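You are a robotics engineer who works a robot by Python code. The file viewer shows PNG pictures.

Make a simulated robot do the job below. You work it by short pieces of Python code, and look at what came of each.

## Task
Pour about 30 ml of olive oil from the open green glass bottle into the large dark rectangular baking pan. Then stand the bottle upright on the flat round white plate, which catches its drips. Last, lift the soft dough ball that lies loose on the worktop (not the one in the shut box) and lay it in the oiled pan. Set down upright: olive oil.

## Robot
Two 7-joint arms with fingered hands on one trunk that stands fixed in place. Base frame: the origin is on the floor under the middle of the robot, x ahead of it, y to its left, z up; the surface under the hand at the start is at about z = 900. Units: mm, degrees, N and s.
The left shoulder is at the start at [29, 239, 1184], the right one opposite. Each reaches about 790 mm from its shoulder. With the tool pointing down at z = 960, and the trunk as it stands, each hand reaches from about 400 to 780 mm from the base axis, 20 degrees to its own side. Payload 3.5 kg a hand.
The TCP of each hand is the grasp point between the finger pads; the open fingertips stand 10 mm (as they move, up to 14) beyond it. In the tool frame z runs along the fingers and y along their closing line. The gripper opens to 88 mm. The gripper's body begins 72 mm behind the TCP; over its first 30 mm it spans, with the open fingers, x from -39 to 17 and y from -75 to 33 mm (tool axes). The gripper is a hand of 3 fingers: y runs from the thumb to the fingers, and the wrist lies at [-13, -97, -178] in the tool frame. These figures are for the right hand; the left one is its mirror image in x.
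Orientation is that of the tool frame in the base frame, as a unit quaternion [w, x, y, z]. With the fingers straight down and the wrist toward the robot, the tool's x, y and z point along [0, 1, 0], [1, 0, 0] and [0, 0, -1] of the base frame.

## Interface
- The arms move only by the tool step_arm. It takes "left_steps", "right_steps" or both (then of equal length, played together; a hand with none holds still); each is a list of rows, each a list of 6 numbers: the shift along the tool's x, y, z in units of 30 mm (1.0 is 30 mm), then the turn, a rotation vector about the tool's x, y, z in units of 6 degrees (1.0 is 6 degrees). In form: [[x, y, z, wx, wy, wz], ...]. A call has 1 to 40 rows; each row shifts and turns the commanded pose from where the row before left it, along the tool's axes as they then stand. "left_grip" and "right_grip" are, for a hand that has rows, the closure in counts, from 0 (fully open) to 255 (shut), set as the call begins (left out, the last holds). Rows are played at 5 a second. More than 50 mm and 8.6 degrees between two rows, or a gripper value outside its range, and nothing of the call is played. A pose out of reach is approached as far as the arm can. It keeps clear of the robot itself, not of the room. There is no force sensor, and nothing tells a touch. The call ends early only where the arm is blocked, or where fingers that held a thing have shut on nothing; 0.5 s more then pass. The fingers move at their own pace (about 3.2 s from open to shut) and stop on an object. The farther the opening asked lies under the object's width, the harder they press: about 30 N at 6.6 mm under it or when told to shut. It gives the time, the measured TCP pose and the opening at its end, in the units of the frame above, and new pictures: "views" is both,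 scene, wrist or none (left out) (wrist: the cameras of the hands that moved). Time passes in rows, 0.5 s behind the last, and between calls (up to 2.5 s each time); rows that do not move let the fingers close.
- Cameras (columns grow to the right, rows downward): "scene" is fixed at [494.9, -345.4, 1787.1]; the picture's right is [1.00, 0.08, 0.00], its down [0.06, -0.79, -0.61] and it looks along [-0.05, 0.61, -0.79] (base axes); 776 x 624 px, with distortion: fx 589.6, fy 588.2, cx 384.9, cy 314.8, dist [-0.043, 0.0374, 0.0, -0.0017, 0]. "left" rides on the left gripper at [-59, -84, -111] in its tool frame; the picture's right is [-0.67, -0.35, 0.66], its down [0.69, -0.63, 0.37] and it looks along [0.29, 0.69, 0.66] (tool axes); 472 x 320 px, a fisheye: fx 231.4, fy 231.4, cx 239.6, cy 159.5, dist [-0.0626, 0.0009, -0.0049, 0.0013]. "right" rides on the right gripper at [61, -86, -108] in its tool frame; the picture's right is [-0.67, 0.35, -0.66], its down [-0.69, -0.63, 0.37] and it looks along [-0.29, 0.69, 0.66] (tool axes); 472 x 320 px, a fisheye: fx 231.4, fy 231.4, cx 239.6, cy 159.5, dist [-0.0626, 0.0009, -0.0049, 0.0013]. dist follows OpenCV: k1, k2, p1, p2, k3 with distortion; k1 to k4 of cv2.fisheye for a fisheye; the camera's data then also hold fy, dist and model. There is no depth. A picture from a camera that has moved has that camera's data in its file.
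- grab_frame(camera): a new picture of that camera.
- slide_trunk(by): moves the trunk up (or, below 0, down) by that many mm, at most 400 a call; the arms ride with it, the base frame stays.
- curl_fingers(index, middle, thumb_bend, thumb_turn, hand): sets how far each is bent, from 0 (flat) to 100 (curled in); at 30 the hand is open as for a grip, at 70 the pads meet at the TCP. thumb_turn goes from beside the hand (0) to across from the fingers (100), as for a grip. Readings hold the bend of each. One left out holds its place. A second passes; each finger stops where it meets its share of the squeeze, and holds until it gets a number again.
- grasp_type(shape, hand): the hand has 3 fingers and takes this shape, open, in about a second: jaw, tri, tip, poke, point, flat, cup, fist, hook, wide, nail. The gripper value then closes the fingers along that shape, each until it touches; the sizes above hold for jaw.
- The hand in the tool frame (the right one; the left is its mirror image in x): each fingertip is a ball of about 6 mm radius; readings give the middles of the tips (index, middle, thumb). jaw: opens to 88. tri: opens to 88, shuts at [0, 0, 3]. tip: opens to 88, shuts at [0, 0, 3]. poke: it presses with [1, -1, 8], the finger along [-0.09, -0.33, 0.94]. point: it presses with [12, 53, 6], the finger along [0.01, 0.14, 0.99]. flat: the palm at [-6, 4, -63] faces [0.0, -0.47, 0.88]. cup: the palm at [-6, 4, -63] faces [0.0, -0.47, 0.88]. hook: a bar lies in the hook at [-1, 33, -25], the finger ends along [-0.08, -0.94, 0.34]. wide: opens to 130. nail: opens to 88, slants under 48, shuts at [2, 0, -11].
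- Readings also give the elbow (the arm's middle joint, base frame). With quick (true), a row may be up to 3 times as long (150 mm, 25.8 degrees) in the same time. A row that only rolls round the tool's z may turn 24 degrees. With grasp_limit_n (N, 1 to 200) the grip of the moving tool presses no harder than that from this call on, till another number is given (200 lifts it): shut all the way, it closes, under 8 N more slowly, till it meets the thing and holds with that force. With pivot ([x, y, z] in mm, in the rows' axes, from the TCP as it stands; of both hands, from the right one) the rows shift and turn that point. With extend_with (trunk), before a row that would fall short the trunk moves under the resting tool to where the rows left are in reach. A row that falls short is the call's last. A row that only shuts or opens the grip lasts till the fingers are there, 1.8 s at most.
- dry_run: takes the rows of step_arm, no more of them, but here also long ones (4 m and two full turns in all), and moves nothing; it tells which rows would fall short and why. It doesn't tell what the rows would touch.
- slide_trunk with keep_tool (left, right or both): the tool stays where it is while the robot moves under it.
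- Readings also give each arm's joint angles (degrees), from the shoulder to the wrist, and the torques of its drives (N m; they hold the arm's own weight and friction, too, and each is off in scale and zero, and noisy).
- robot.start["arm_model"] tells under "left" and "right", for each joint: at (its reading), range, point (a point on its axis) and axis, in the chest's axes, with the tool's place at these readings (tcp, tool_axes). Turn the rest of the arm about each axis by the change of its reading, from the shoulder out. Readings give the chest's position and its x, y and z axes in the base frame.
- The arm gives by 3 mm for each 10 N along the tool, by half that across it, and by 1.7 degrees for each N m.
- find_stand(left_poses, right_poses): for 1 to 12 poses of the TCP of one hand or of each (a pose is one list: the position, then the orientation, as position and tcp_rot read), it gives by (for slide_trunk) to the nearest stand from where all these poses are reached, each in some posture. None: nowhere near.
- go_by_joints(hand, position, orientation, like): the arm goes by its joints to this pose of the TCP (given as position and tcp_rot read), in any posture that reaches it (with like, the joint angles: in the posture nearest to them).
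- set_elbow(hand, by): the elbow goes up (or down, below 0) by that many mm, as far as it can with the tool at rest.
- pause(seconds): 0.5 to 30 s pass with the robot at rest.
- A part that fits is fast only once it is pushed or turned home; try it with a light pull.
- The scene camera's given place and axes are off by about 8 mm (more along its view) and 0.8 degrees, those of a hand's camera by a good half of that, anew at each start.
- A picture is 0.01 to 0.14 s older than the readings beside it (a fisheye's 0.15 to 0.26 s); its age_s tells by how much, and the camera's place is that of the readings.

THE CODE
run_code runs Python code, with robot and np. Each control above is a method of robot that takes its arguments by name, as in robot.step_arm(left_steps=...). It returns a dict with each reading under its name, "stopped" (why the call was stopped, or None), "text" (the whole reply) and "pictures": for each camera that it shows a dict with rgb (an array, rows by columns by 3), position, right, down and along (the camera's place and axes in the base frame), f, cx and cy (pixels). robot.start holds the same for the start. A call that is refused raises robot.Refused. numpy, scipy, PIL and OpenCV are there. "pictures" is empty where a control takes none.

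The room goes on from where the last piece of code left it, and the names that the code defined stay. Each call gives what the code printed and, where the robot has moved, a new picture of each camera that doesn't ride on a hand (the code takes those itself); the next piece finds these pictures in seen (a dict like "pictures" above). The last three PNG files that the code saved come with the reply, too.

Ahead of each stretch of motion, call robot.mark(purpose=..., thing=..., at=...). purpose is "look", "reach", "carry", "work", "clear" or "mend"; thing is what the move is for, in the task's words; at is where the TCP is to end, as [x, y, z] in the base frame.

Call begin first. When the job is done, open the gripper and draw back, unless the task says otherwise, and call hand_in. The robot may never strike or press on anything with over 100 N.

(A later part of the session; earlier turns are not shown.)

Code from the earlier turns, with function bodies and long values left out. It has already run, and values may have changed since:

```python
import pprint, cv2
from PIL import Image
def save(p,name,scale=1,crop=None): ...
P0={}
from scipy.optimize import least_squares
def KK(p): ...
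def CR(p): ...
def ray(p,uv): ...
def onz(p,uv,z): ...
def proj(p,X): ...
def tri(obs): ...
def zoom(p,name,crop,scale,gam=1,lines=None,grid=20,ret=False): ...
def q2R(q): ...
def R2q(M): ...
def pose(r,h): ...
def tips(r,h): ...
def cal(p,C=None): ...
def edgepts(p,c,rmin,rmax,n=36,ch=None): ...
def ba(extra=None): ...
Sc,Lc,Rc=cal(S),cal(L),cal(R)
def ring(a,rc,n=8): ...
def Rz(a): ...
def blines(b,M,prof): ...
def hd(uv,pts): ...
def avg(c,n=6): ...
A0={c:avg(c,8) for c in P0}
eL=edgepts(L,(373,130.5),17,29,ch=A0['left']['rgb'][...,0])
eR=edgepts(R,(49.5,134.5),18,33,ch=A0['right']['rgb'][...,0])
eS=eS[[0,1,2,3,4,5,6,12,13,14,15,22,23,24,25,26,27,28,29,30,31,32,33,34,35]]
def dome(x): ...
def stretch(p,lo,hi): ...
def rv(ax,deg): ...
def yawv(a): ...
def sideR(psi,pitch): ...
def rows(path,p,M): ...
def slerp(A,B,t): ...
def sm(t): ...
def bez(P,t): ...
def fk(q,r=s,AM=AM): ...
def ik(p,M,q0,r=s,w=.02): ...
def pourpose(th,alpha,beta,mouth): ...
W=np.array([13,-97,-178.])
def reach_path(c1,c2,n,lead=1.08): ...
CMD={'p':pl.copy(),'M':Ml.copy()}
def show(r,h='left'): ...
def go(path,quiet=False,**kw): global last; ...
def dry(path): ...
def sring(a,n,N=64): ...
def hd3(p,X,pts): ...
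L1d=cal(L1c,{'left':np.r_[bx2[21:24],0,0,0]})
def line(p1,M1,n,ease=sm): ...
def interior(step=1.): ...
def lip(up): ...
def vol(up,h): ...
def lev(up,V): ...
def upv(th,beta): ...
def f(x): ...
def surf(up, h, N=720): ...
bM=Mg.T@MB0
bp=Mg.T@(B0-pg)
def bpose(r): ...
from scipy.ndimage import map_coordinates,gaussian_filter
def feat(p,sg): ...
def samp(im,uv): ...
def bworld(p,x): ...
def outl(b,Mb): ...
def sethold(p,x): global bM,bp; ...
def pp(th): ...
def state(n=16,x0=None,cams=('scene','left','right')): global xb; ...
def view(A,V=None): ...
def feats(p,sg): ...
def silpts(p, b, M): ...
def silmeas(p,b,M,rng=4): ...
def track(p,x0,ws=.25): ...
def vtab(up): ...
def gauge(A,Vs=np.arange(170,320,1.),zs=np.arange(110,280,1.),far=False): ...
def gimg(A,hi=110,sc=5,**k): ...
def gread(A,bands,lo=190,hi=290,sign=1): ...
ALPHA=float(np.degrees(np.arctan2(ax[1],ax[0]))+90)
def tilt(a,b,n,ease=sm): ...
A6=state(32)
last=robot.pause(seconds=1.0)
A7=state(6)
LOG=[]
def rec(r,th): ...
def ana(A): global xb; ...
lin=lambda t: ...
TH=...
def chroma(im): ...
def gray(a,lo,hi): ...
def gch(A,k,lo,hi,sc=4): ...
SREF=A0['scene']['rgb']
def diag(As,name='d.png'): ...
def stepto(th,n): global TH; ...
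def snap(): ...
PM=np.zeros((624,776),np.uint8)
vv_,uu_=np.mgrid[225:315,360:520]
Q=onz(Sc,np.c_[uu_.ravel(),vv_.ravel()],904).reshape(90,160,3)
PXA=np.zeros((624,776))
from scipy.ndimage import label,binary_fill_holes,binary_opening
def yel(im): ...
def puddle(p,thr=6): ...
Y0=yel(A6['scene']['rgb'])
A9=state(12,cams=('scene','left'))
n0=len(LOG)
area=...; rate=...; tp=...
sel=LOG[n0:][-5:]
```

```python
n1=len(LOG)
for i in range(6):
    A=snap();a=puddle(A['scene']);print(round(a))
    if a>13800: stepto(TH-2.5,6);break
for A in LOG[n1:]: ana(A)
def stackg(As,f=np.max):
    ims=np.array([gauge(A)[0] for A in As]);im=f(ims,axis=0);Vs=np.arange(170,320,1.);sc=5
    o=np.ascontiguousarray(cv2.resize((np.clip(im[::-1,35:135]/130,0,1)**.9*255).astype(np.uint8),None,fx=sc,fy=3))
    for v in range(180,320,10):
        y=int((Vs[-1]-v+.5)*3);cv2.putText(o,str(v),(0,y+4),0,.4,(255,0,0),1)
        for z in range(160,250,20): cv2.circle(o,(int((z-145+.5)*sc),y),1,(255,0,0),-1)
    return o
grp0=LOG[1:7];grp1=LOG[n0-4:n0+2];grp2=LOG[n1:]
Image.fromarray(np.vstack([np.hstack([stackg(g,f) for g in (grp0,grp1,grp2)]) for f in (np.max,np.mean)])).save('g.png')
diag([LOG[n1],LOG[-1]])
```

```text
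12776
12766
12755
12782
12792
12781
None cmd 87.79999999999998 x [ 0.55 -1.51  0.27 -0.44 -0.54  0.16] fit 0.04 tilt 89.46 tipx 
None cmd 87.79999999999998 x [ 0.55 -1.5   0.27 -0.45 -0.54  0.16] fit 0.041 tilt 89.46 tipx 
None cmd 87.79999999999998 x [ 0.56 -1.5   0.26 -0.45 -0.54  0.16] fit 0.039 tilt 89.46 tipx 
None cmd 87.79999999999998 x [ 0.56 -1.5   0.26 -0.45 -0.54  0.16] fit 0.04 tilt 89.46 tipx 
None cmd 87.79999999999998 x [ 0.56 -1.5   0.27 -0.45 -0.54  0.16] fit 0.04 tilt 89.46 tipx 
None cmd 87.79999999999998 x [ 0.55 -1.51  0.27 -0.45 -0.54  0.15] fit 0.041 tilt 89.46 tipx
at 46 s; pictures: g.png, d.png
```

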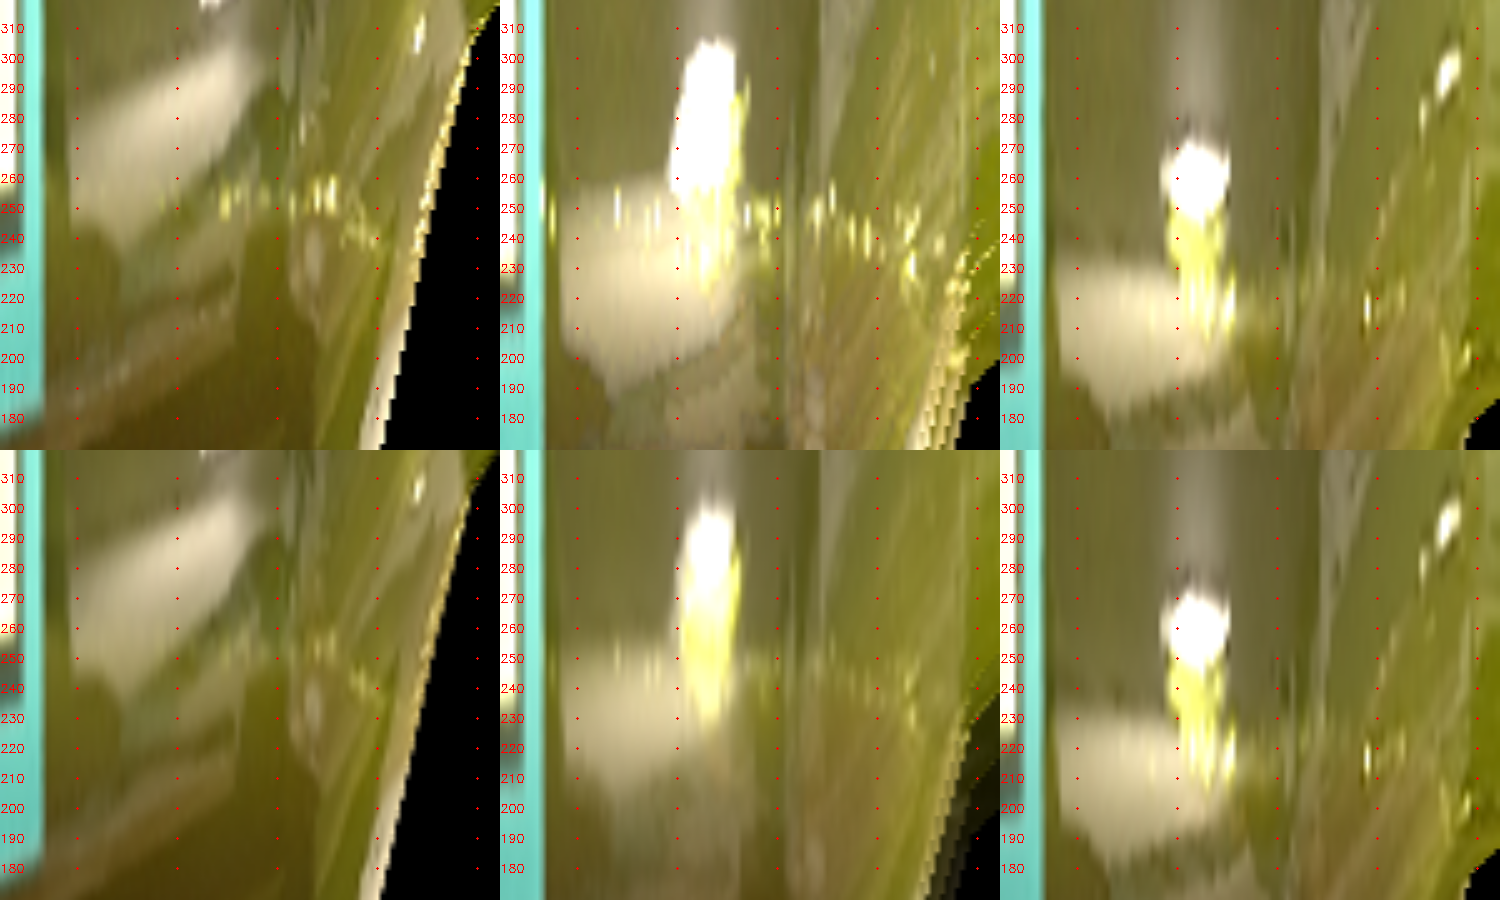

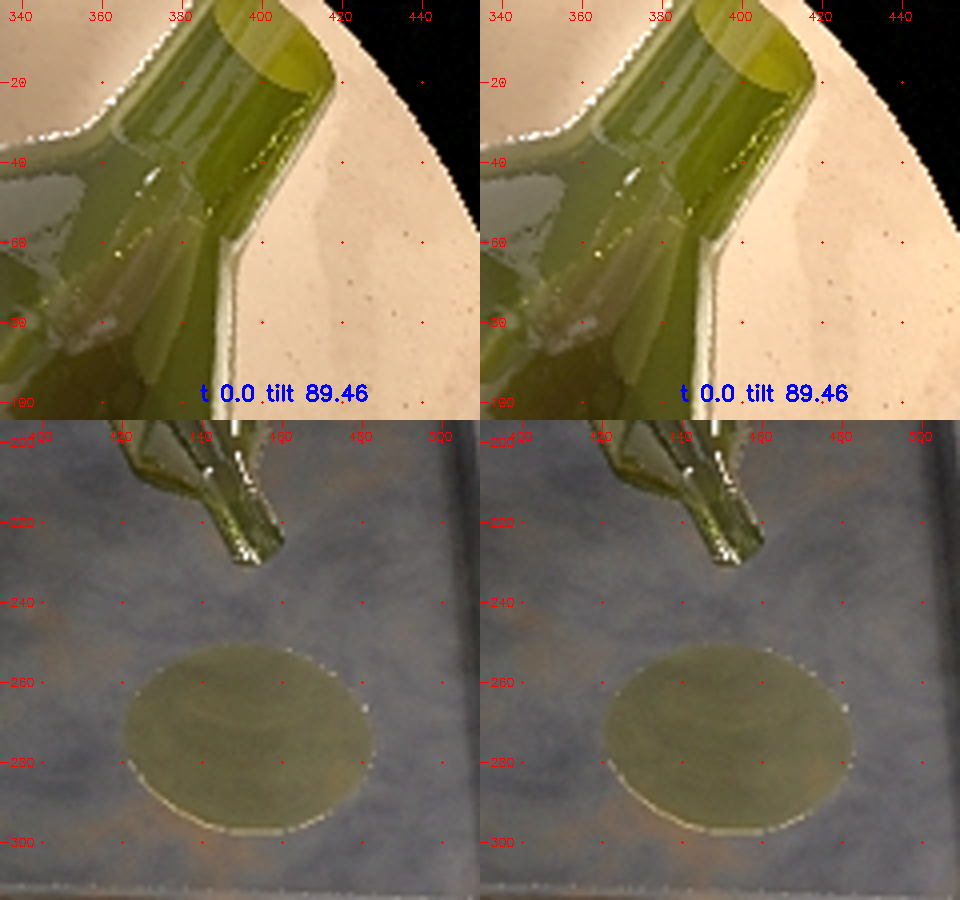

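```python
robot.mark(purpose='work',thing='olive oil bottle',at=[float(v) for v in pp(80.5)[0]])
go(tilt(TH,80.5,10));TH=80.5
A10=state(12)
print(puddle(A10['scene']),gread(A10,[(160,175),(175,190),(190,200)],190,260),gread(A7,[(160,175),(175,190),(190,200)],220,275))
Image.fromarray(np.vstack([gimg(A7),gimg(A10)])).save('g.png')
diag([A10])
```

```text
t 47.8 stopped None pos [482.5, 611.1, 1039.1] w 47.6 bend [45.0, 45.0, 54.0, 99.0] 
 tips [[-4.6, 32.8, 3.8], [7.7, 33.9, 4.1], [-1.0, -35.4, 2.5]] 
 q [-8.9, 53.6, 15.4, 100.4, -55.2, -32.4, 128.1] tq [8.24, 18.53, 11.78, 4.67, -0.66, -0.89, 0.1] elb [7.6, 485.6, 1006.2] chest [5.7, 2.0, 1181.0]
 err [-0.54 -0.83  2.99] [-0.21  0.23 -0.02]
x [ 0.34 -1.85  0.62 -0.55 -2.43 -0.06] fit 0.037 tilt 81.09 beta 19.5 mouth [ 537.74  456.68 1061.1 ]
13646.412540684421 [(220, 0.052), (218, 0.124), (216, 0.134)] [(256, 0.046), (253, 0.061), (251, 0.154)]
at 48 s; pictures: scene, g.png, d.png
```

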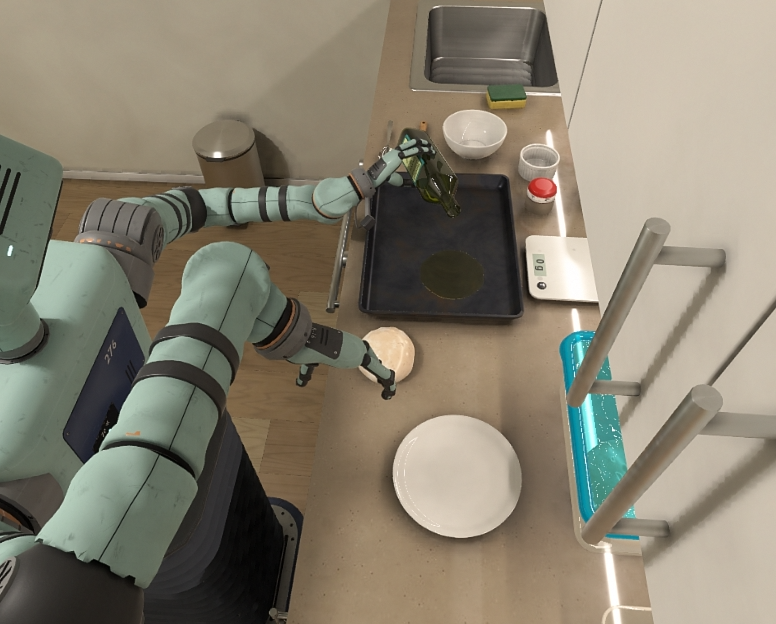

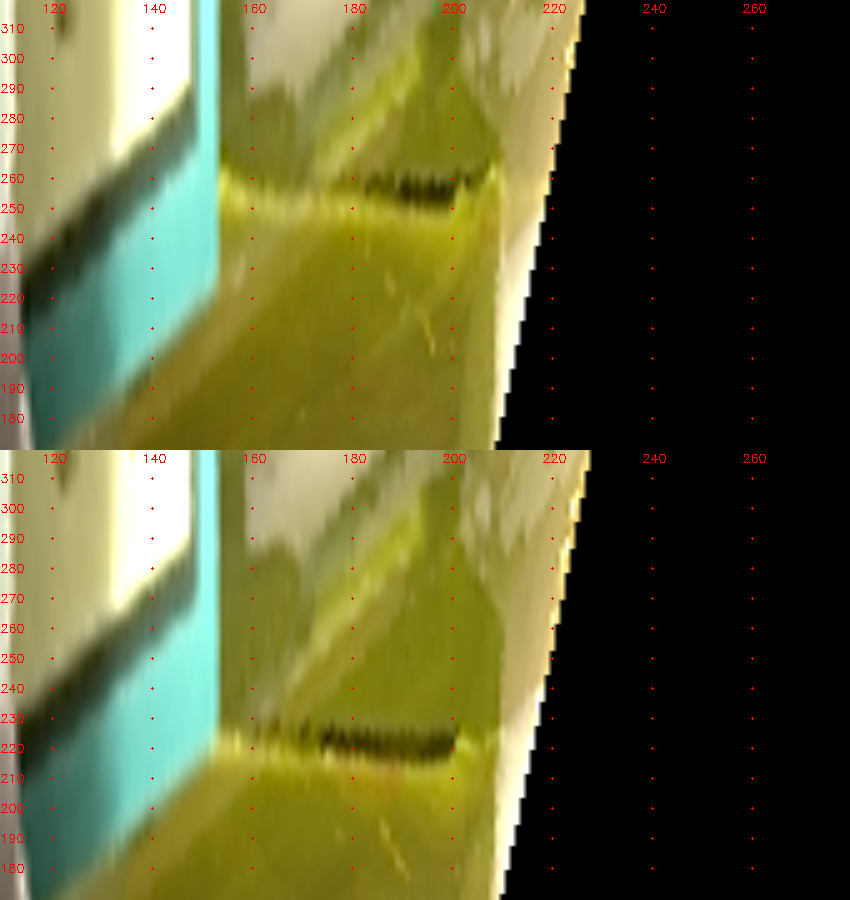

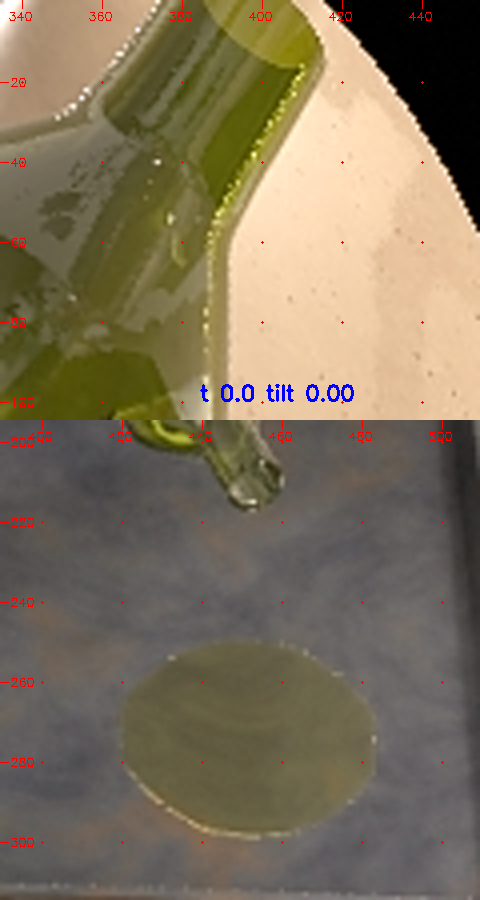

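```python
PL=np.array([557.7,23.5]);PSI2=-48.
sethold(A10['left'],np.array([0,0,-2,.5,-.5,0]))
Mu=Rz(PSI2)@bM.T;pe=np.r_[PL,928]-Mu@bp
p0,M0=CMD['p'].copy(),CMD['M'].copy();Ms=rv(yawv(ALPHA),-TH)@M0
cp=[]
for t in np.linspace(0,1,35)[1:]:
    cp.append((bez([p0,p0+[15,-50,95],[555,380,1100],[560,60,1075],pe],sm(t)),rv(yawv(ALPHA),TH*(1-sm(t/.55)))@slerp(Ms,Mu,sm((t-.25)/.75))))
for p,M in cp[1::2]:
    b=p+M@bp;Mb=M@bM;print(p.round(),'low',round(outl(b,Mb)[0][:,2].min()-5),'mouth',(b+Mb[:,2]*280).round(),'wrist',(p+M@W).round(),'cam',(p+M@[-59,-84,-111]).round())
t=robot.dry_run(left_steps=rows(cp+[(pe-[0,0,30],Mu)],CMD['p'],CMD['M']))['text'];print(t)
assert t.startswith('every')
assert all(outl(p+M@bp,M@bM)[0][:,2].min()-5>(950 if p[1]>270 else 936 if p[1]>70 else 925) for p,M in cp)
robot.mark(purpose='carry',thing='olive oil bottle',at=[float(v) for v in pe-[0,0,21]])
go(cp)
A11=state(10,x0=np.array([0,0,-2,.5,-.5,0.1]));print(A11['b'],A11['Mb'][:,2])
ls=outl(A11['b'],A11['Mb'])
circ=lambda c,r,z:np.array([[c[0]+r*np.cos(a),c[1]+r*np.sin(a),z] for a in np.linspace(0,2*np.pi,73)])
zoom(cal(A11['left']),'l.png',(0,0,472,320),3,.7,ls+[circ(PL,99.3,922.3)])
zoom(cal(A11['right']),'r.png',(60,40,280,250),4,.9,ls[:1])
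```

```text
[ 484.  610. 1040.] low 983 mouth [ 541.  460. 1069.] wrist [ 301.  527. 1009.] cam [ 394.  493. 1008.]
[ 486.  603. 1050.] low 980 mouth [ 542.  457. 1098.] wrist [ 304.  517. 1022.] cam [ 397.  483. 1028.]
[ 489.  590. 1063.] low 978 mouth [ 542.  454. 1137.] wrist [ 309.  500. 1039.] cam [ 401.  468. 1056.]
[ 495.  568. 1076.] low 975 mouth [ 542.  451. 1179.] wrist [ 316.  474. 1059.] cam [ 407.  447. 1088.]
[ 503.  536. 1087.] low 974 mouth [ 542.  443. 1216.] wrist [ 324.  441. 1078.] cam [ 413.  420. 1119.]
[ 513.  492. 1094.] low 975 mouth [ 541.  428. 1242.] wrist [ 331.  401. 1096.] cam [ 417.  387. 1145.]
[ 523.  437. 1097.] low 976 mouth [ 542.  400. 1256.] wrist [ 337.  357. 1107.] cam [ 419.  348. 1161.]
[ 533.  372. 1096.] low 977 mouth [ 544.  357. 1259.] wrist [ 341.  308. 1109.] cam [ 420.  301. 1168.]
[ 542.  302. 1091.] low 975 mouth [ 548.  299. 1255.] wrist [ 344.  255. 1104.] cam [ 422.  247. 1165.]
[ 548.  232. 1085.] low 968 mouth [ 554.  230. 1248.] wrist [ 348.  204. 1096.] cam [ 424.  189. 1158.]
[ 553.  168. 1077.] low 961 mouth [ 557.  166. 1240.] wrist [ 350.  159. 1088.] cam [ 424.  137. 1150.]
[ 556.  113. 1069.] low 953 mouth [ 559.  112. 1232.] wrist [ 353.  124. 1079.] cam [ 424.   95. 1141.]
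[ 557.   73. 1061.] low 945 mouth [ 560.   72. 1225.] wrist [ 356.  101. 1070.] cam [ 424.   67. 1133.]
[ 557.   46. 1054.] low 939 mouth [ 559.   45. 1218.] wrist [ 359.   90. 1063.] cam [ 424.   51. 1126.]
[ 557.   31. 1049.] low 934 mouth [ 559.   31. 1213.] wrist [ 362.   87. 1057.] cam [ 424.   44. 1121.]
[ 556.   25. 1046.] low 930 mouth [ 558.   25. 1209.] wrist [ 364.   89. 1053.] cam [ 424.   43. 1117.]
[ 556.   23. 1044.] low 929 mouth [ 558.   24. 1208.] wrist [ 364.   90. 1052.] cam [ 424.   43. 1116.]
every row is in reach
left fingertips at the last pose, as now bent (base frame): [[583.0, 42.0, 1020.0], [583.0, 44.0, 1007.0], [532.0, -2.0, 1016.0]]
t 55.9 stopped None pos [557.3, 22.8, 1044.9] w 47.5 bend [44.0, 44.0, 55.0, 99.0] 
 tips [[-5.7, 34.1, 3.9], [9.4, 34.8, 2.8], [-0.4, -35.1, 2.1]] 
 q [28.7, 10.9, -29.6, 114.4, -7.0, -63.5, 142.2] tq [17.51, -1.17, 5.04, 6.77, -0.81, 1.09, 0.3] elb [188.5, 266.1, 911.7] chest [6.7, 0.0, 1182.1]
 err [ 1.17 -0.42  0.5 ] [-0.13  0.15 -0.08]
x [ 0.21 -0.63 -0.49  0.04 -0.18 -0.01] fit 0.019 tilt 0.63 beta 159.9 mouth [ 561.83   22.67 1208.94]
[558.98  21.51 928.65] [0.01 0.   1.  ]
at 56 s; pictures: scene, l.png, r.png
```

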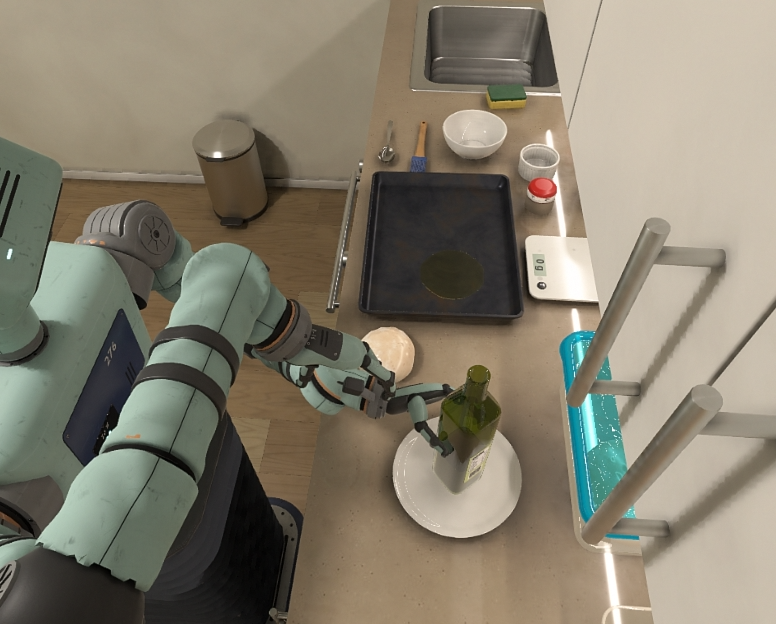

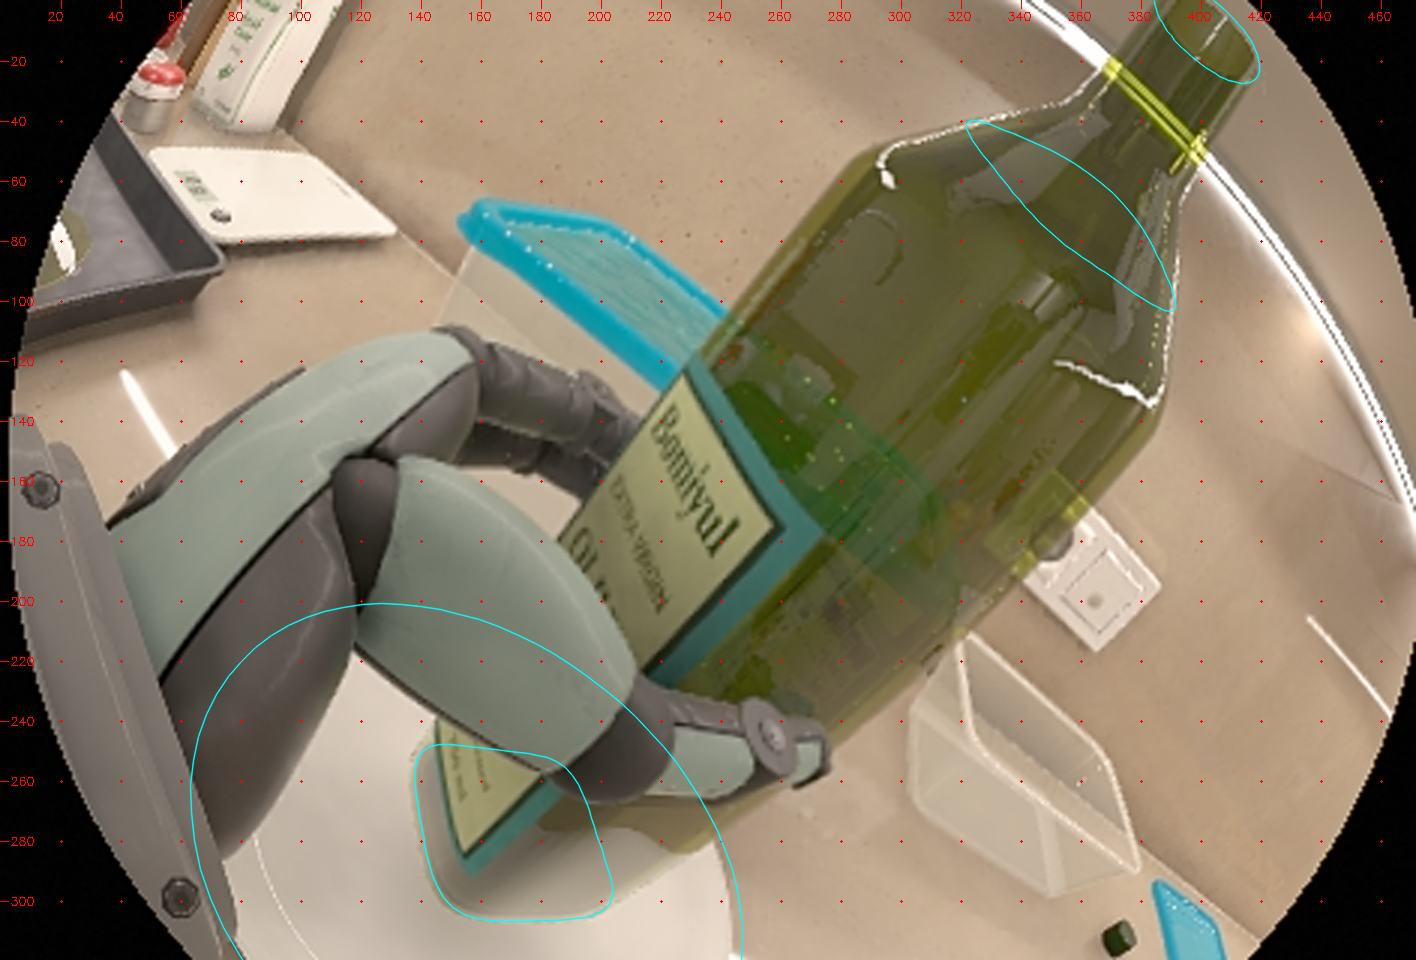

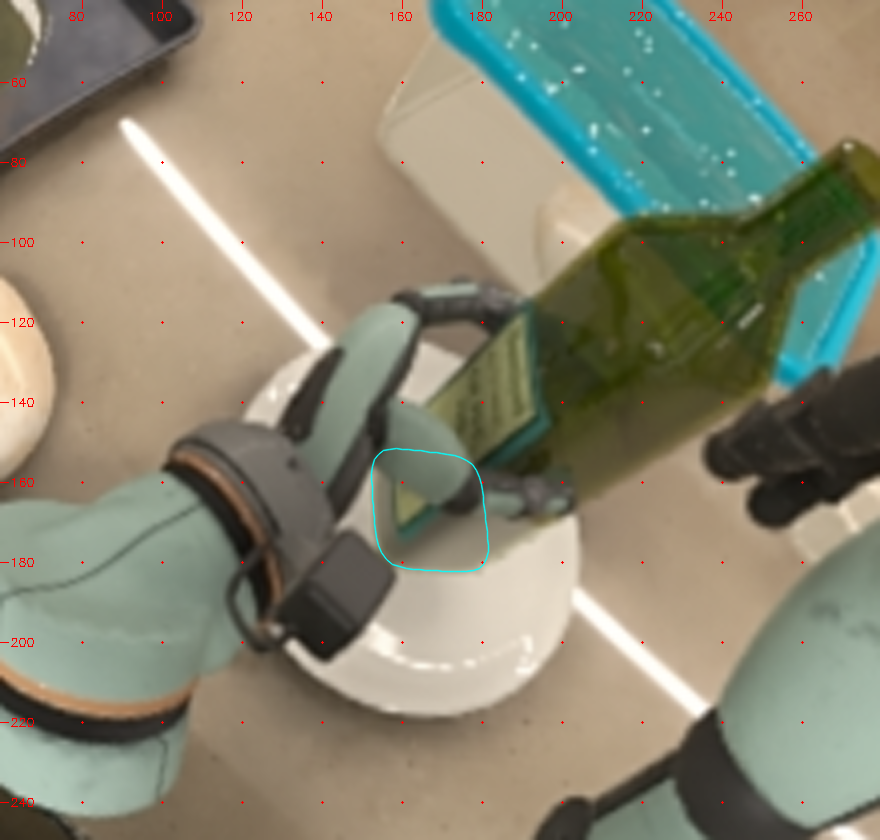

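```python
Mfix=rv([0,1,0],-.55)@CMD['M']
r=go(line(CMD['p']+[-2,1,-21],Mfix,6),views='wrist')
for i in range(4):
    A={'left':dict(r['pictures']['left'],cam='left')};ana(A);print('base',A['b'])
    if r['left_joint torques'][5]<.6: break
    r=go(line(CMD['p']+[0,0,-2],Mfix,2),views='wrist')
```

```text
t 57.5 stopped None pos [553.9, 23.8, 1023.5] w 47.5 bend [44.0, 44.0, 55.0, 99.0] 
 tips [[-5.7, 34.1, 3.9], [9.4, 34.8, 2.8], [-0.4, -35.1, 2.1]] 
 q [26.1, 11.2, -30.5, 112.9, -11.4, -59.0, 143.3] tq [17.97, -1.36, 4.74, 7.2, -0.75, 1.03, 0.29] elb [177.2, 272.6, 905.5] chest [6.7, -0.1, 1182.1]
 err [-0.23 -0.42  0.1 ] [-0.19  0.37 -0.02]
None cmd None x [ 0.24 -0.59 -0.5   0.03 -0.2   0.02] fit 0.023 tilt 0.37 tipx 
base [556.56  20.96 909.38]
t 58.4 stopped None pos [553.6, 25.1, 1022.4] w 47.5 bend [44.0, 44.0, 55.0, 99.0] 
 tips [[-5.7, 34.1, 3.9], [9.4, 34.8, 2.8], [-0.4, -35.1, 2.1]] 
 q [25.9, 11.1, -30.6, 112.7, -11.8, -58.6, 143.3] tq [17.05, -1.78, 4.51, 6.5, -0.66, 0.97, 0.25] elb [172.6, 269.8, 906.6] chest [6.5, 0.0, 1182.1]
 err [-0.53  0.88  1.  ] [-0.19  0.37 -0.02]
None cmd None x [ 0.2  -0.65 -0.48  0.04 -0.16 -0.03] fit 0.023 tilt 0.38 tipx 
base [556.39  22.8  905.79]
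t 59.0 stopped None pos [553.5, 23.0, 1021.2] w 47.5 bend [44.0, 44.0, 55.0, 99.0] 
 tips [[-5.7, 34.1, 3.9], [9.4, 34.8, 2.8], [-0.8, -34.7, 1.5]] 
 q [25.8, 11.1, -30.6, 112.5, -12.1, -58.3, 143.4] tq [14.64, -0.6, 4.05, 5.02, -0.42, 0.59, 0.14] elb [175.6, 272.8, 904.3] chest [3.6, 0.6, 1181.4]
 err [-0.63 -1.22  1.8 ] [-0.18  0.19 -0.1 ]
None cmd None x [ 0.43 -0.4  -0.19 -0.17  0.04  0.14] fit 0.025 tilt 0.47 tipx 
base [555.59  22.08 905.82]
at 59 s; pictures: scene
```

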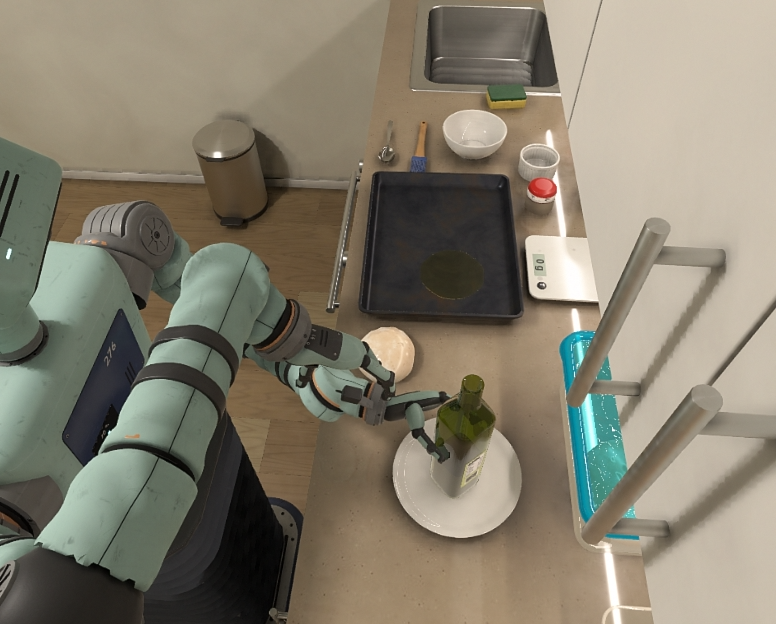

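```python
eL1=np.array([(110,239.5),(125,243),(145,254),(160,265),(172,280),(181,296),(186,314)])
def dome2(x):
    th,ph=np.meshgrid(np.linspace(0,2*np.pi,49),np.linspace(-np.pi/2,np.pi/2,21))
    r=x[3]+x[4]*np.cos(2*th)+x[5]*np.sin(2*th)+x[7]*np.cos(3*th)+x[8]*np.sin(3*th)
    z=np.where(ph>0,(x[6]-x[2])*np.sin(ph),(x[2]-899)*np.sin(ph))
    return np.stack([r*np.cos(ph)*np.cos(th),r*np.cos(ph)*np.sin(th),z],-1)+x[:3]
def f(x):
    X=dome2(x).reshape(-1,3)
    return np.concatenate([hd3(p,X,e) for p,e in [(Sc,eS),(Lc,eL),(Rc,eR),(L1d,eL1)]])
o=least_squares(f,[431,241,912,54,-2,0,950,0,0],loss='soft_l1');print(o.x,np.std(o.fun));dx=o.x
zoom(L1d,'l.png',(60,200,220,320),6,1.2,list(dome2(dx)[8::2]),10)
def downR(yaw,lean=0):
    y=yawv(yaw);z=np.array([0,0,-1.]);x=np.cross(y,z);return rv(x,-lean)@np.c_[x,y,z]
DO=dx[:2];Md=downR(0);pd_=np.r_[DO,985]
p0,M0=CMD['p'].copy(),CMD['M'].copy()
dp=[(bez([p0,p0-M0[:,2]*110,p0-M0[:,2]*150+[0,0,10],pd_+[10,-15,50],pd_],sm(t)),slerp(M0,Md,sm((t-.22)/.78))) for t in np.linspace(0,1,27)[1:]]
q=np.array(last['left_joint angles'])
for p,M in dp[1::2]+[(np.r_[DO,912],Md),(np.r_[DO,985],Md),(np.array([480,350,990.]),downR(10)),(np.array([540,460,920.]),downR(20))]:
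    q,e=ik(p,M,q,last);pts=fk(q,last)[2];print(p.round(),q.round(),round(e,1),'elb',pts[3].round(),'wr',pts[5].round(),'tipdist',[round(np.linalg.norm((p+M@[0,y,-8])[:2]-[556,22])) for y in (-72,72)],'cam',(p+M@[-59,-84,-111]).round())
dry(dp+[(np.r_[DO,912],Md),(np.r_[DO,985],Md),(np.array([480,350,990.]),downR(10)),(np.array([540,460,920.]),downR(20))])
print(np.linalg.norm(np.array(rows(dp,p0,M0))[:,3:],axis=1).max()*6)
```

```text
[429.78 240.61 906.43  54.94  -1.83  -0.12 951.9   -1.15  -0.01] 0.34930977858229095
[ 549.   30. 1020.] [ 25.  12. -30. 113. -12. -57. 144.] 0.0 elb [170. 277. 905.] wr [ 358.   96. 1026.] tipdist [74, 74] cam [ 417.   50. 1090.]
[ 536.   44. 1022.] [ 23.  14. -30. 117. -11. -58. 143.] 0.0 elb [159. 289. 902.] wr [ 345.  110. 1028.] tipdist [81, 81] cam [ 404.   64. 1093.]
[ 519.   63. 1026.] [ 19.  17. -29. 122.  -8. -59. 142.] 0.0 elb [144. 307. 900.] wr [ 328.  130. 1032.] tipdist [96, 96] cam [ 387.   84. 1096.]
[ 500.   86. 1030.] [ 17.  23. -28. 128.  -2. -62. 140.] 0.0 elb [133. 337. 906.] wr [ 310.  156. 1042.] tipdist [117, 117] cam [ 370.  106. 1103.]
[ 483.  111. 1033.] [ 17.  31. -25. 134.  10. -68. 136.] 0.0 elb [133. 378. 924.] wr [ 297.  187. 1062.] tipdist [144, 141] cam [ 357.  128. 1114.]
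[ 468.  136. 1034.] [ 18.  42. -22. 139.  24. -73. 132.] 0.0 elb [138. 426. 959.] wr [ 290.  219. 1087.] tipdist [172, 163] cam [ 348.  148. 1125.]
[ 456.  163. 1033.] [ 21.  54. -20. 141.  39. -76. 127.] 0.0 elb [ 143.  469. 1008.] wr [ 290.  246. 1114.] tipdist [202, 183] cam [ 344.  166. 1134.]
[ 447.  188. 1027.] [ 24.  65. -19. 141.  53. -77. 120.] 0.0 elb [ 147.  499. 1060.] wr [ 296.  266. 1138.] tipdist [230, 201] cam [ 343.  179. 1136.]
[ 440.  209. 1019.] [ 28.  72. -21. 139.  64. -80. 111.] 0.0 elb [ 153.  512. 1098.] wr [ 305.  275. 1155.] tipdist [255, 214] cam [ 344.  187. 1133.]
[ 436.  225. 1008.] [ 33.  75. -25. 138.  72. -85. 104.] 0.0 elb [ 163.  513. 1118.] wr [ 316.  274. 1164.] tipdist [274, 222] cam [ 345.  189. 1123.]
[432. 235. 997.] [ 38.  74. -29. 136.  76. -92.  99.] 0.0 elb [ 176.  509. 1125.] wr [ 325.  266. 1166.] tipdist [287, 225] cam [ 346.  187. 1111.]
[430. 239. 988.] [ 42.  73. -33. 135.  79. -97.  97.] 0.0 elb [ 188.  504. 1126.] wr [ 331.  257. 1164.] tipdist [293, 225] cam [ 346.  183. 1100.]
[430. 241. 985.] [  43.   73.  -35.  135.   80. -100.   97.] 0.0 elb [ 193.  501. 1125.] wr [ 333.  253. 1163.] tipdist [295, 225] cam [ 346.  182. 1096.]
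[430. 241. 912.] [ 34.  67. -40. 131.  63. -92.  93.] 0.0 elb [ 178.  495. 1081.] wr [ 333.  253. 1090.] tipdist [295, 225] cam [ 346.  182. 1023.]
[430. 241. 985.] [ 44.  74. -36. 135.  79. -99.  97.] 0.0 elb [ 193.  502. 1130.] wr [ 333.  253. 1163.] tipdist [295, 225] cam [ 346.  182. 1096.]
[480. 350. 990.] [ 37.  82. -29. 119.  80. -85.  83.] 0.0 elb [ 156.  522. 1156.] wr [ 382.  346. 1168.] tipdist [348, 341] cam [ 408.  277. 1101.]
[540. 460. 920.] [ 35.  74. -31.  93.  71. -71.  68.] 0.0 elb [ 167.  511. 1117.] wr [ 445.  439. 1098.] tipdist [422, 466] cam [ 481.  376. 1031.]
every row is in reach
left fingertips at the last pose, as now bent (base frame): [[573.0, 467.0, 917.0], [569.0, 480.0, 918.0], [506.0, 447.0, 919.0]]
6.797360661575238
at 59 s; pictures: scene, l.png
```

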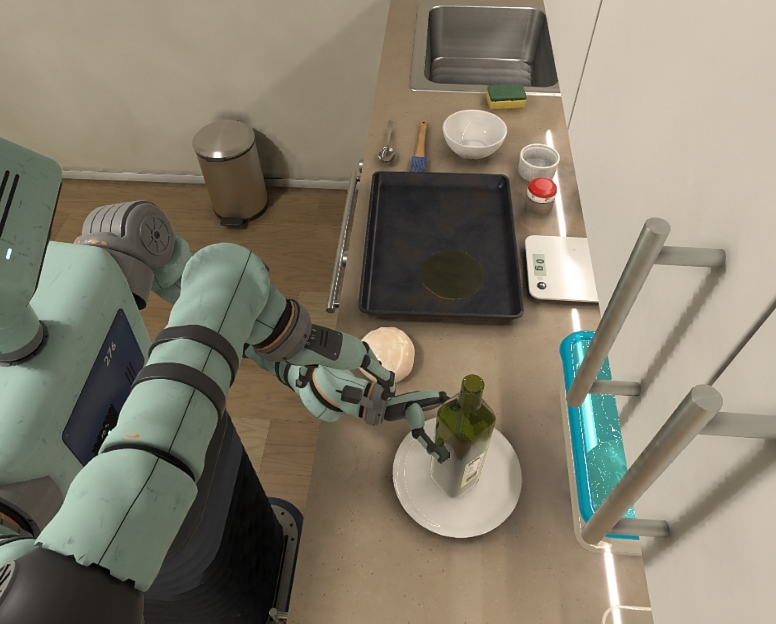

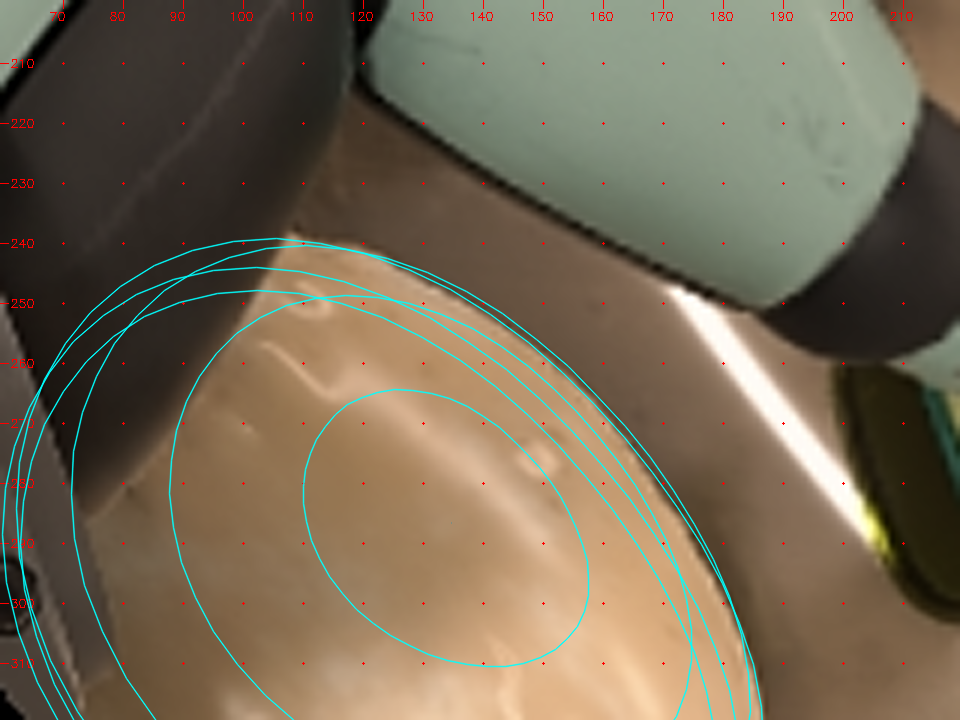

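```python
DO=np.array([428.6,240.6]);pd_=np.r_[DO,972]
robot.mark(purpose='clear',thing='olive oil bottle',at=[float(v) for v in CMD['p']])
last=robot.grasp_type(shape='wide',hand='left');show(last)
assert last['left_grip_width']>110
p0,M0=CMD['p'].copy(),CMD['M'].copy()
dp=[(bez([p0,p0-M0[:,2]*110,p0-M0[:,2]*145+[8,0,10],pd_+[15,-15,60],pd_],sm(t)),slerp(M0,Md,sm((t-.22)/.78))) for t in np.linspace(0,1,24)[1:]]
t=robot.dry_run(left_steps=rows(dp,p0,M0))['text'];print(t);assert t.startswith('every')
robot.mark(purpose='reach',thing='soft dough ball',at=[float(DO[0]),float(DO[1]),910.])
go(dp)
A12={c:avg(c,6) for c in P0};r12=last
ls=list(dome2(dx)[10::3])+[np.linspace(t_,[t_[0],t_[1],907],10) for t_ in tips(last,'left')]
zoom(cal(A12['left']),'l.png',(0,0,472,320),3,.9,ls)
zoom(cal(A12['right']),'r.png',(0,40,280,250),4,.9,ls)
```

```text
t 59.9 stopped None pos [553.3, 24.9, 1020.3] w 126.3 bend [16.0, 17.0, 0.0, 100.0] 
 tips [[-5.1, 68.0, -9.7], [10.5, 67.9, -9.2], [-0.9, -68.9, -10.4]] 
 q [26.1, 11.8, -31.1, 112.4, -12.1, -58.6, 144.4] tq [12.19, -1.68, 3.22, 4.78, -0.31, 0.18, -0.04] elb [173.5, 273.9, 907.9] chest [3.7, 0.7, 1181.4]
 err [-0.83  0.68  0.9 ] [-0.3   0.33 -0.06]
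every row is in reach
left fingertips at the last pose, as now bent (base frame): [[498.0, 235.0, 984.0], [498.0, 250.0, 983.0], [358.0, 240.0, 985.0]]
t 65.7 stopped None pos [427.6, 239.6, 973.9] w 129.0 bend [13.0, 15.0, 0.0, 100.0] 
 tips [[-4.9, 71.1, -12.6], [10.6, 71.3, -11.6], [-0.7, -71.2, -13.7]] 
 q [41.7, 72.2, -35.6, 135.8, 77.4, -99.5, 97.6] tq [12.27, 9.45, 7.48, 0.96, -0.31, 0.01, 0.09] elb [190.8, 501.7, 1117.1] chest [4.6, 1.4, 1181.9]
 err [-1.  -1.   1.9] [-0.16 -0.    0.08]
at 66 s; pictures: scene, l.png, r.png
```

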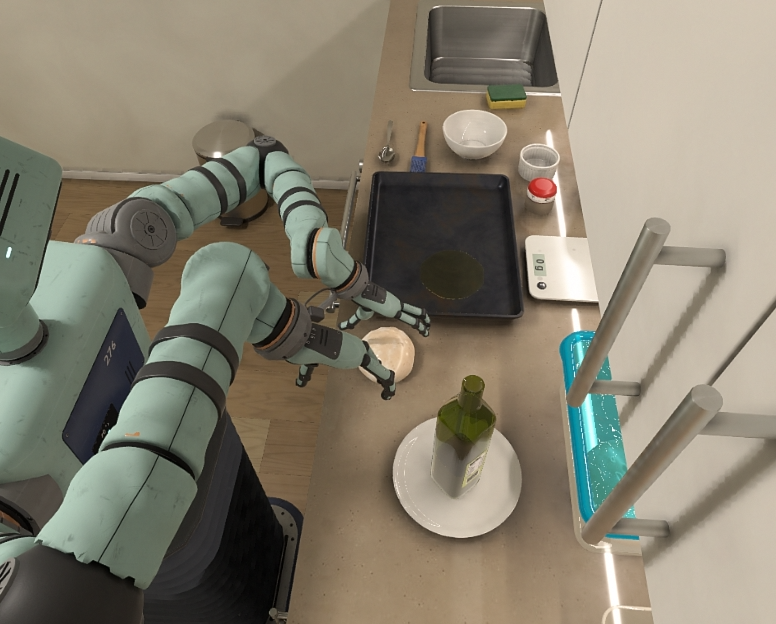

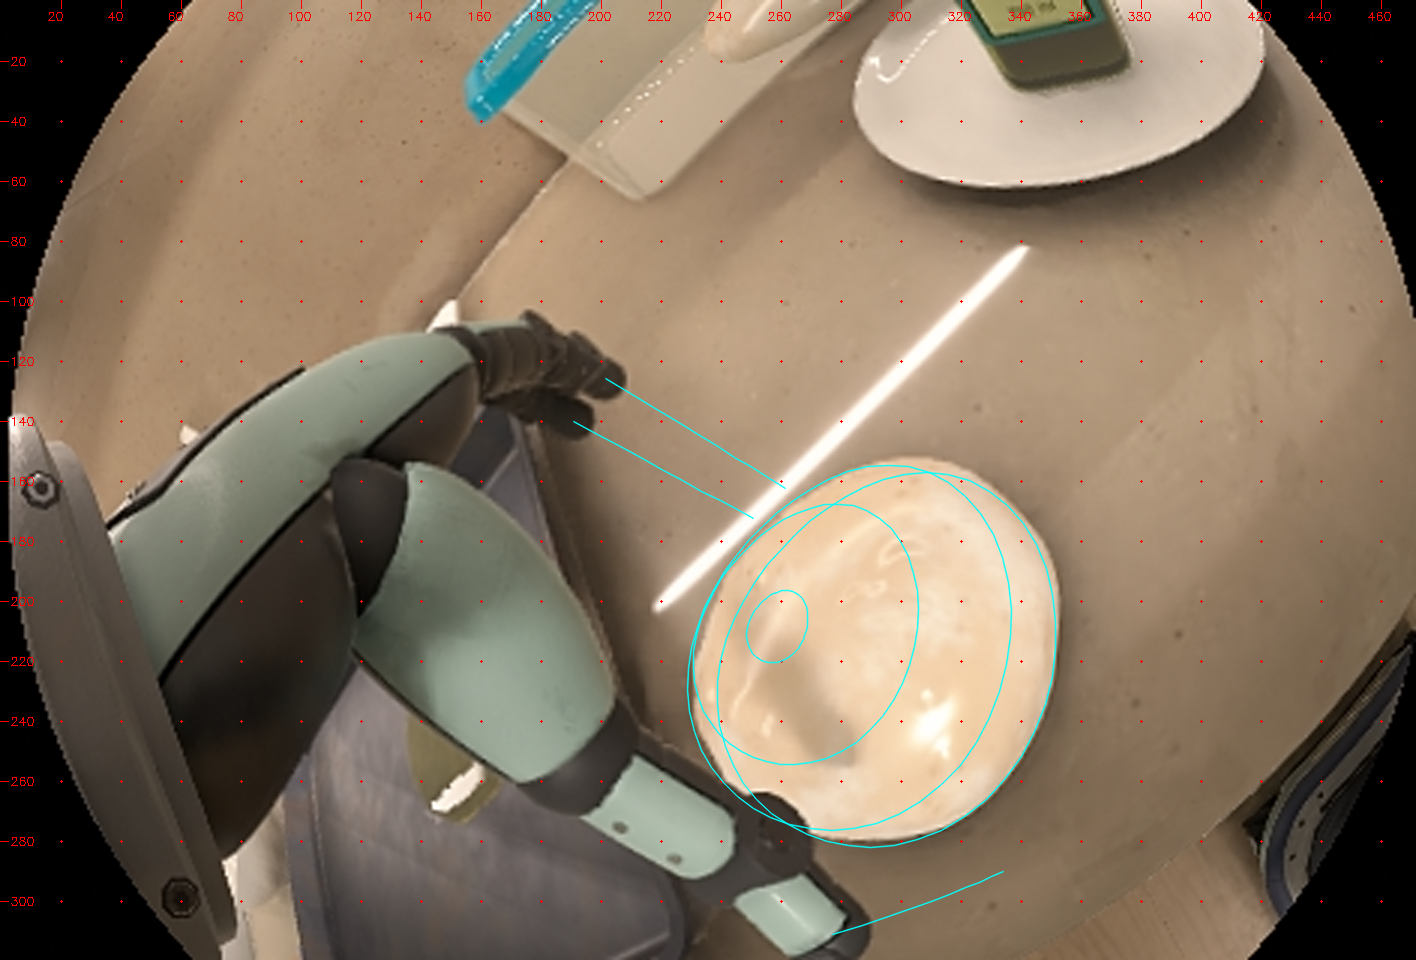

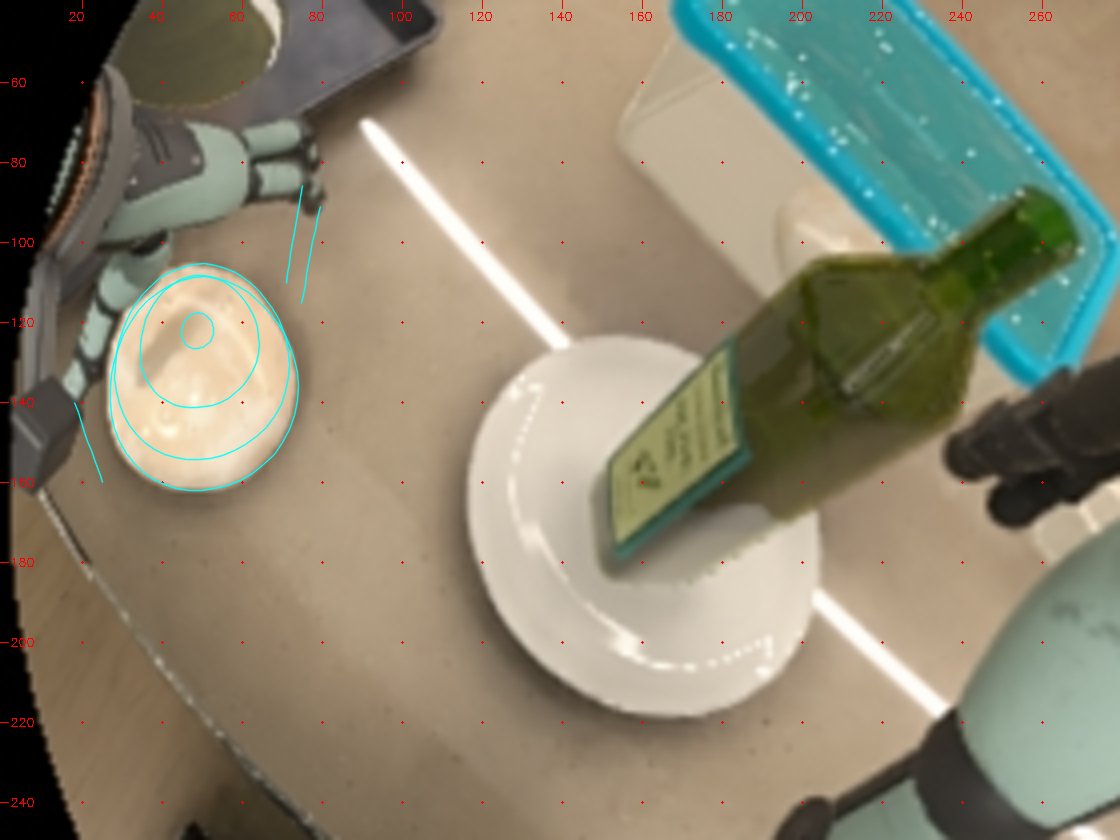

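```python
def hp(p,a,b):
    g=np.log(p['rgb'].mean(2)+4);return gaussian_filter(g,a)-gaussian_filter(g,b)
gx,gy=np.meshgrid(np.arange(350,500,1.),np.arange(115,175,1.))
views=[(cal(A12['left']),1.,5),(cal(A9['scene']),.5,2.5),(cal(A12['right']),.5,2.5),(cal(A0['left']),.5,2.5)]
H=[hp(*v) for v in views]
for z in range(890,912,2):
    X=np.c_[gx.ravel(),gy.ravel(),np.full(gx.size,z)];v=[samp(h,proj(p[0],X)) for h,p in zip(H,views)]
    print(z,np.corrcoef(v)[0,1:])
m=binary_opening(binary_fill_holes((yel(A11['scene']['rgb'])-Y0>6)&(PM>0)),iterations=3);l,n=label(m);k=l[275,452];v_,u_=np.nonzero(l==k)
PU=onz(Sc,np.c_[u_,v_],904).mean(0);print('puddle centre',PU,PXA[l==k].sum())
```

```text
890 [-0.02  0.1  -0.03]
892 [ 0.    0.09 -0.02]
894 [ 0.03  0.07 -0.01]
896 [ 0.04  0.06 -0.  ]
898 [ 0.03  0.06 -0.  ]
900 [ 0.02  0.08 -0.  ]
902 [0.02 0.14 0.03]
904 [0.02 0.17 0.08]
906 [0.01 0.17 0.13]
908 [0.   0.16 0.16]
910 [0.   0.14 0.18]
puddle centre [545.73 448.02 904.  ] 13668.09233277969
at 66 s; pictures: none, as the robot has not moved
```

```python
pgd=np.array([429.6,239.5,910.5])
robot.mark(purpose='reach',thing='soft dough ball',at=[float(v) for v in pgd])
go(line(pgd,Md,6))
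go([(pgd,Md)],left_grip=100,grasp_limit_n=8)
A13={c:avg(c,4) for c in P0};r13=last
print(tips(last,'left'))
zoom(cal(A13['left']),'l.png',(0,0,472,320),3,.9)
Image.fromarray(np.hstack([zoom(cal(A13['right']),'',(0,70,110,180),7,1,None,20,True),zoom(cal(A13['scene']),'',(330,295,440,405),7,1,None,20,True)])).save('r.png')
```

```text
t 67.4 stopped None pos [428.7, 239.5, 911.8] w 129.0 bend [13.0, 15.0, 0.0, 100.0] 
 tips [[-4.9, 71.1, -12.6], [10.6, 71.3, -11.6], [-0.7, -71.2, -13.7]] 
 q [34.4, 67.1, -39.5, 132.2, 63.3, -93.5, 94.1] tq [10.89, 9.07, 7.07, 1.5, -0.38, 0.11, 0.02] elb [178.8, 495.2, 1075.1] chest [4.5, 1.3, 1181.9]
 err [-0.9  0.   1.3] [-0.16 -0.    0.08]
t 69.5 stopped None pos [428.8, 239.8, 913.0] w 79.1 bend [33.0, 34.0, 32.0, 98.0] 
 tips [[-5.2, 47.1, 3.1], [9.6, 45.9, 3.3], [0.4, -47.0, 1.9]] 
 q [34.5, 67.1, -39.4, 132.2, 63.5, -93.5, 94.1] tq [9.98, 9.6, 5.59, 0.98, 0.02, -0.03, 0.02] elb [177.6, 493.9, 1079.9] chest [3.7, 2.1, 1181.6]
 err [-0.8  0.3  2.5] [-0.16  0.    0.08]
[[475.91 234.66 909.91]
 [474.69 249.46 909.67]
 [381.8  240.13 911.1 ]]
at 69 s; pictures: scene, l.png, r.png
```

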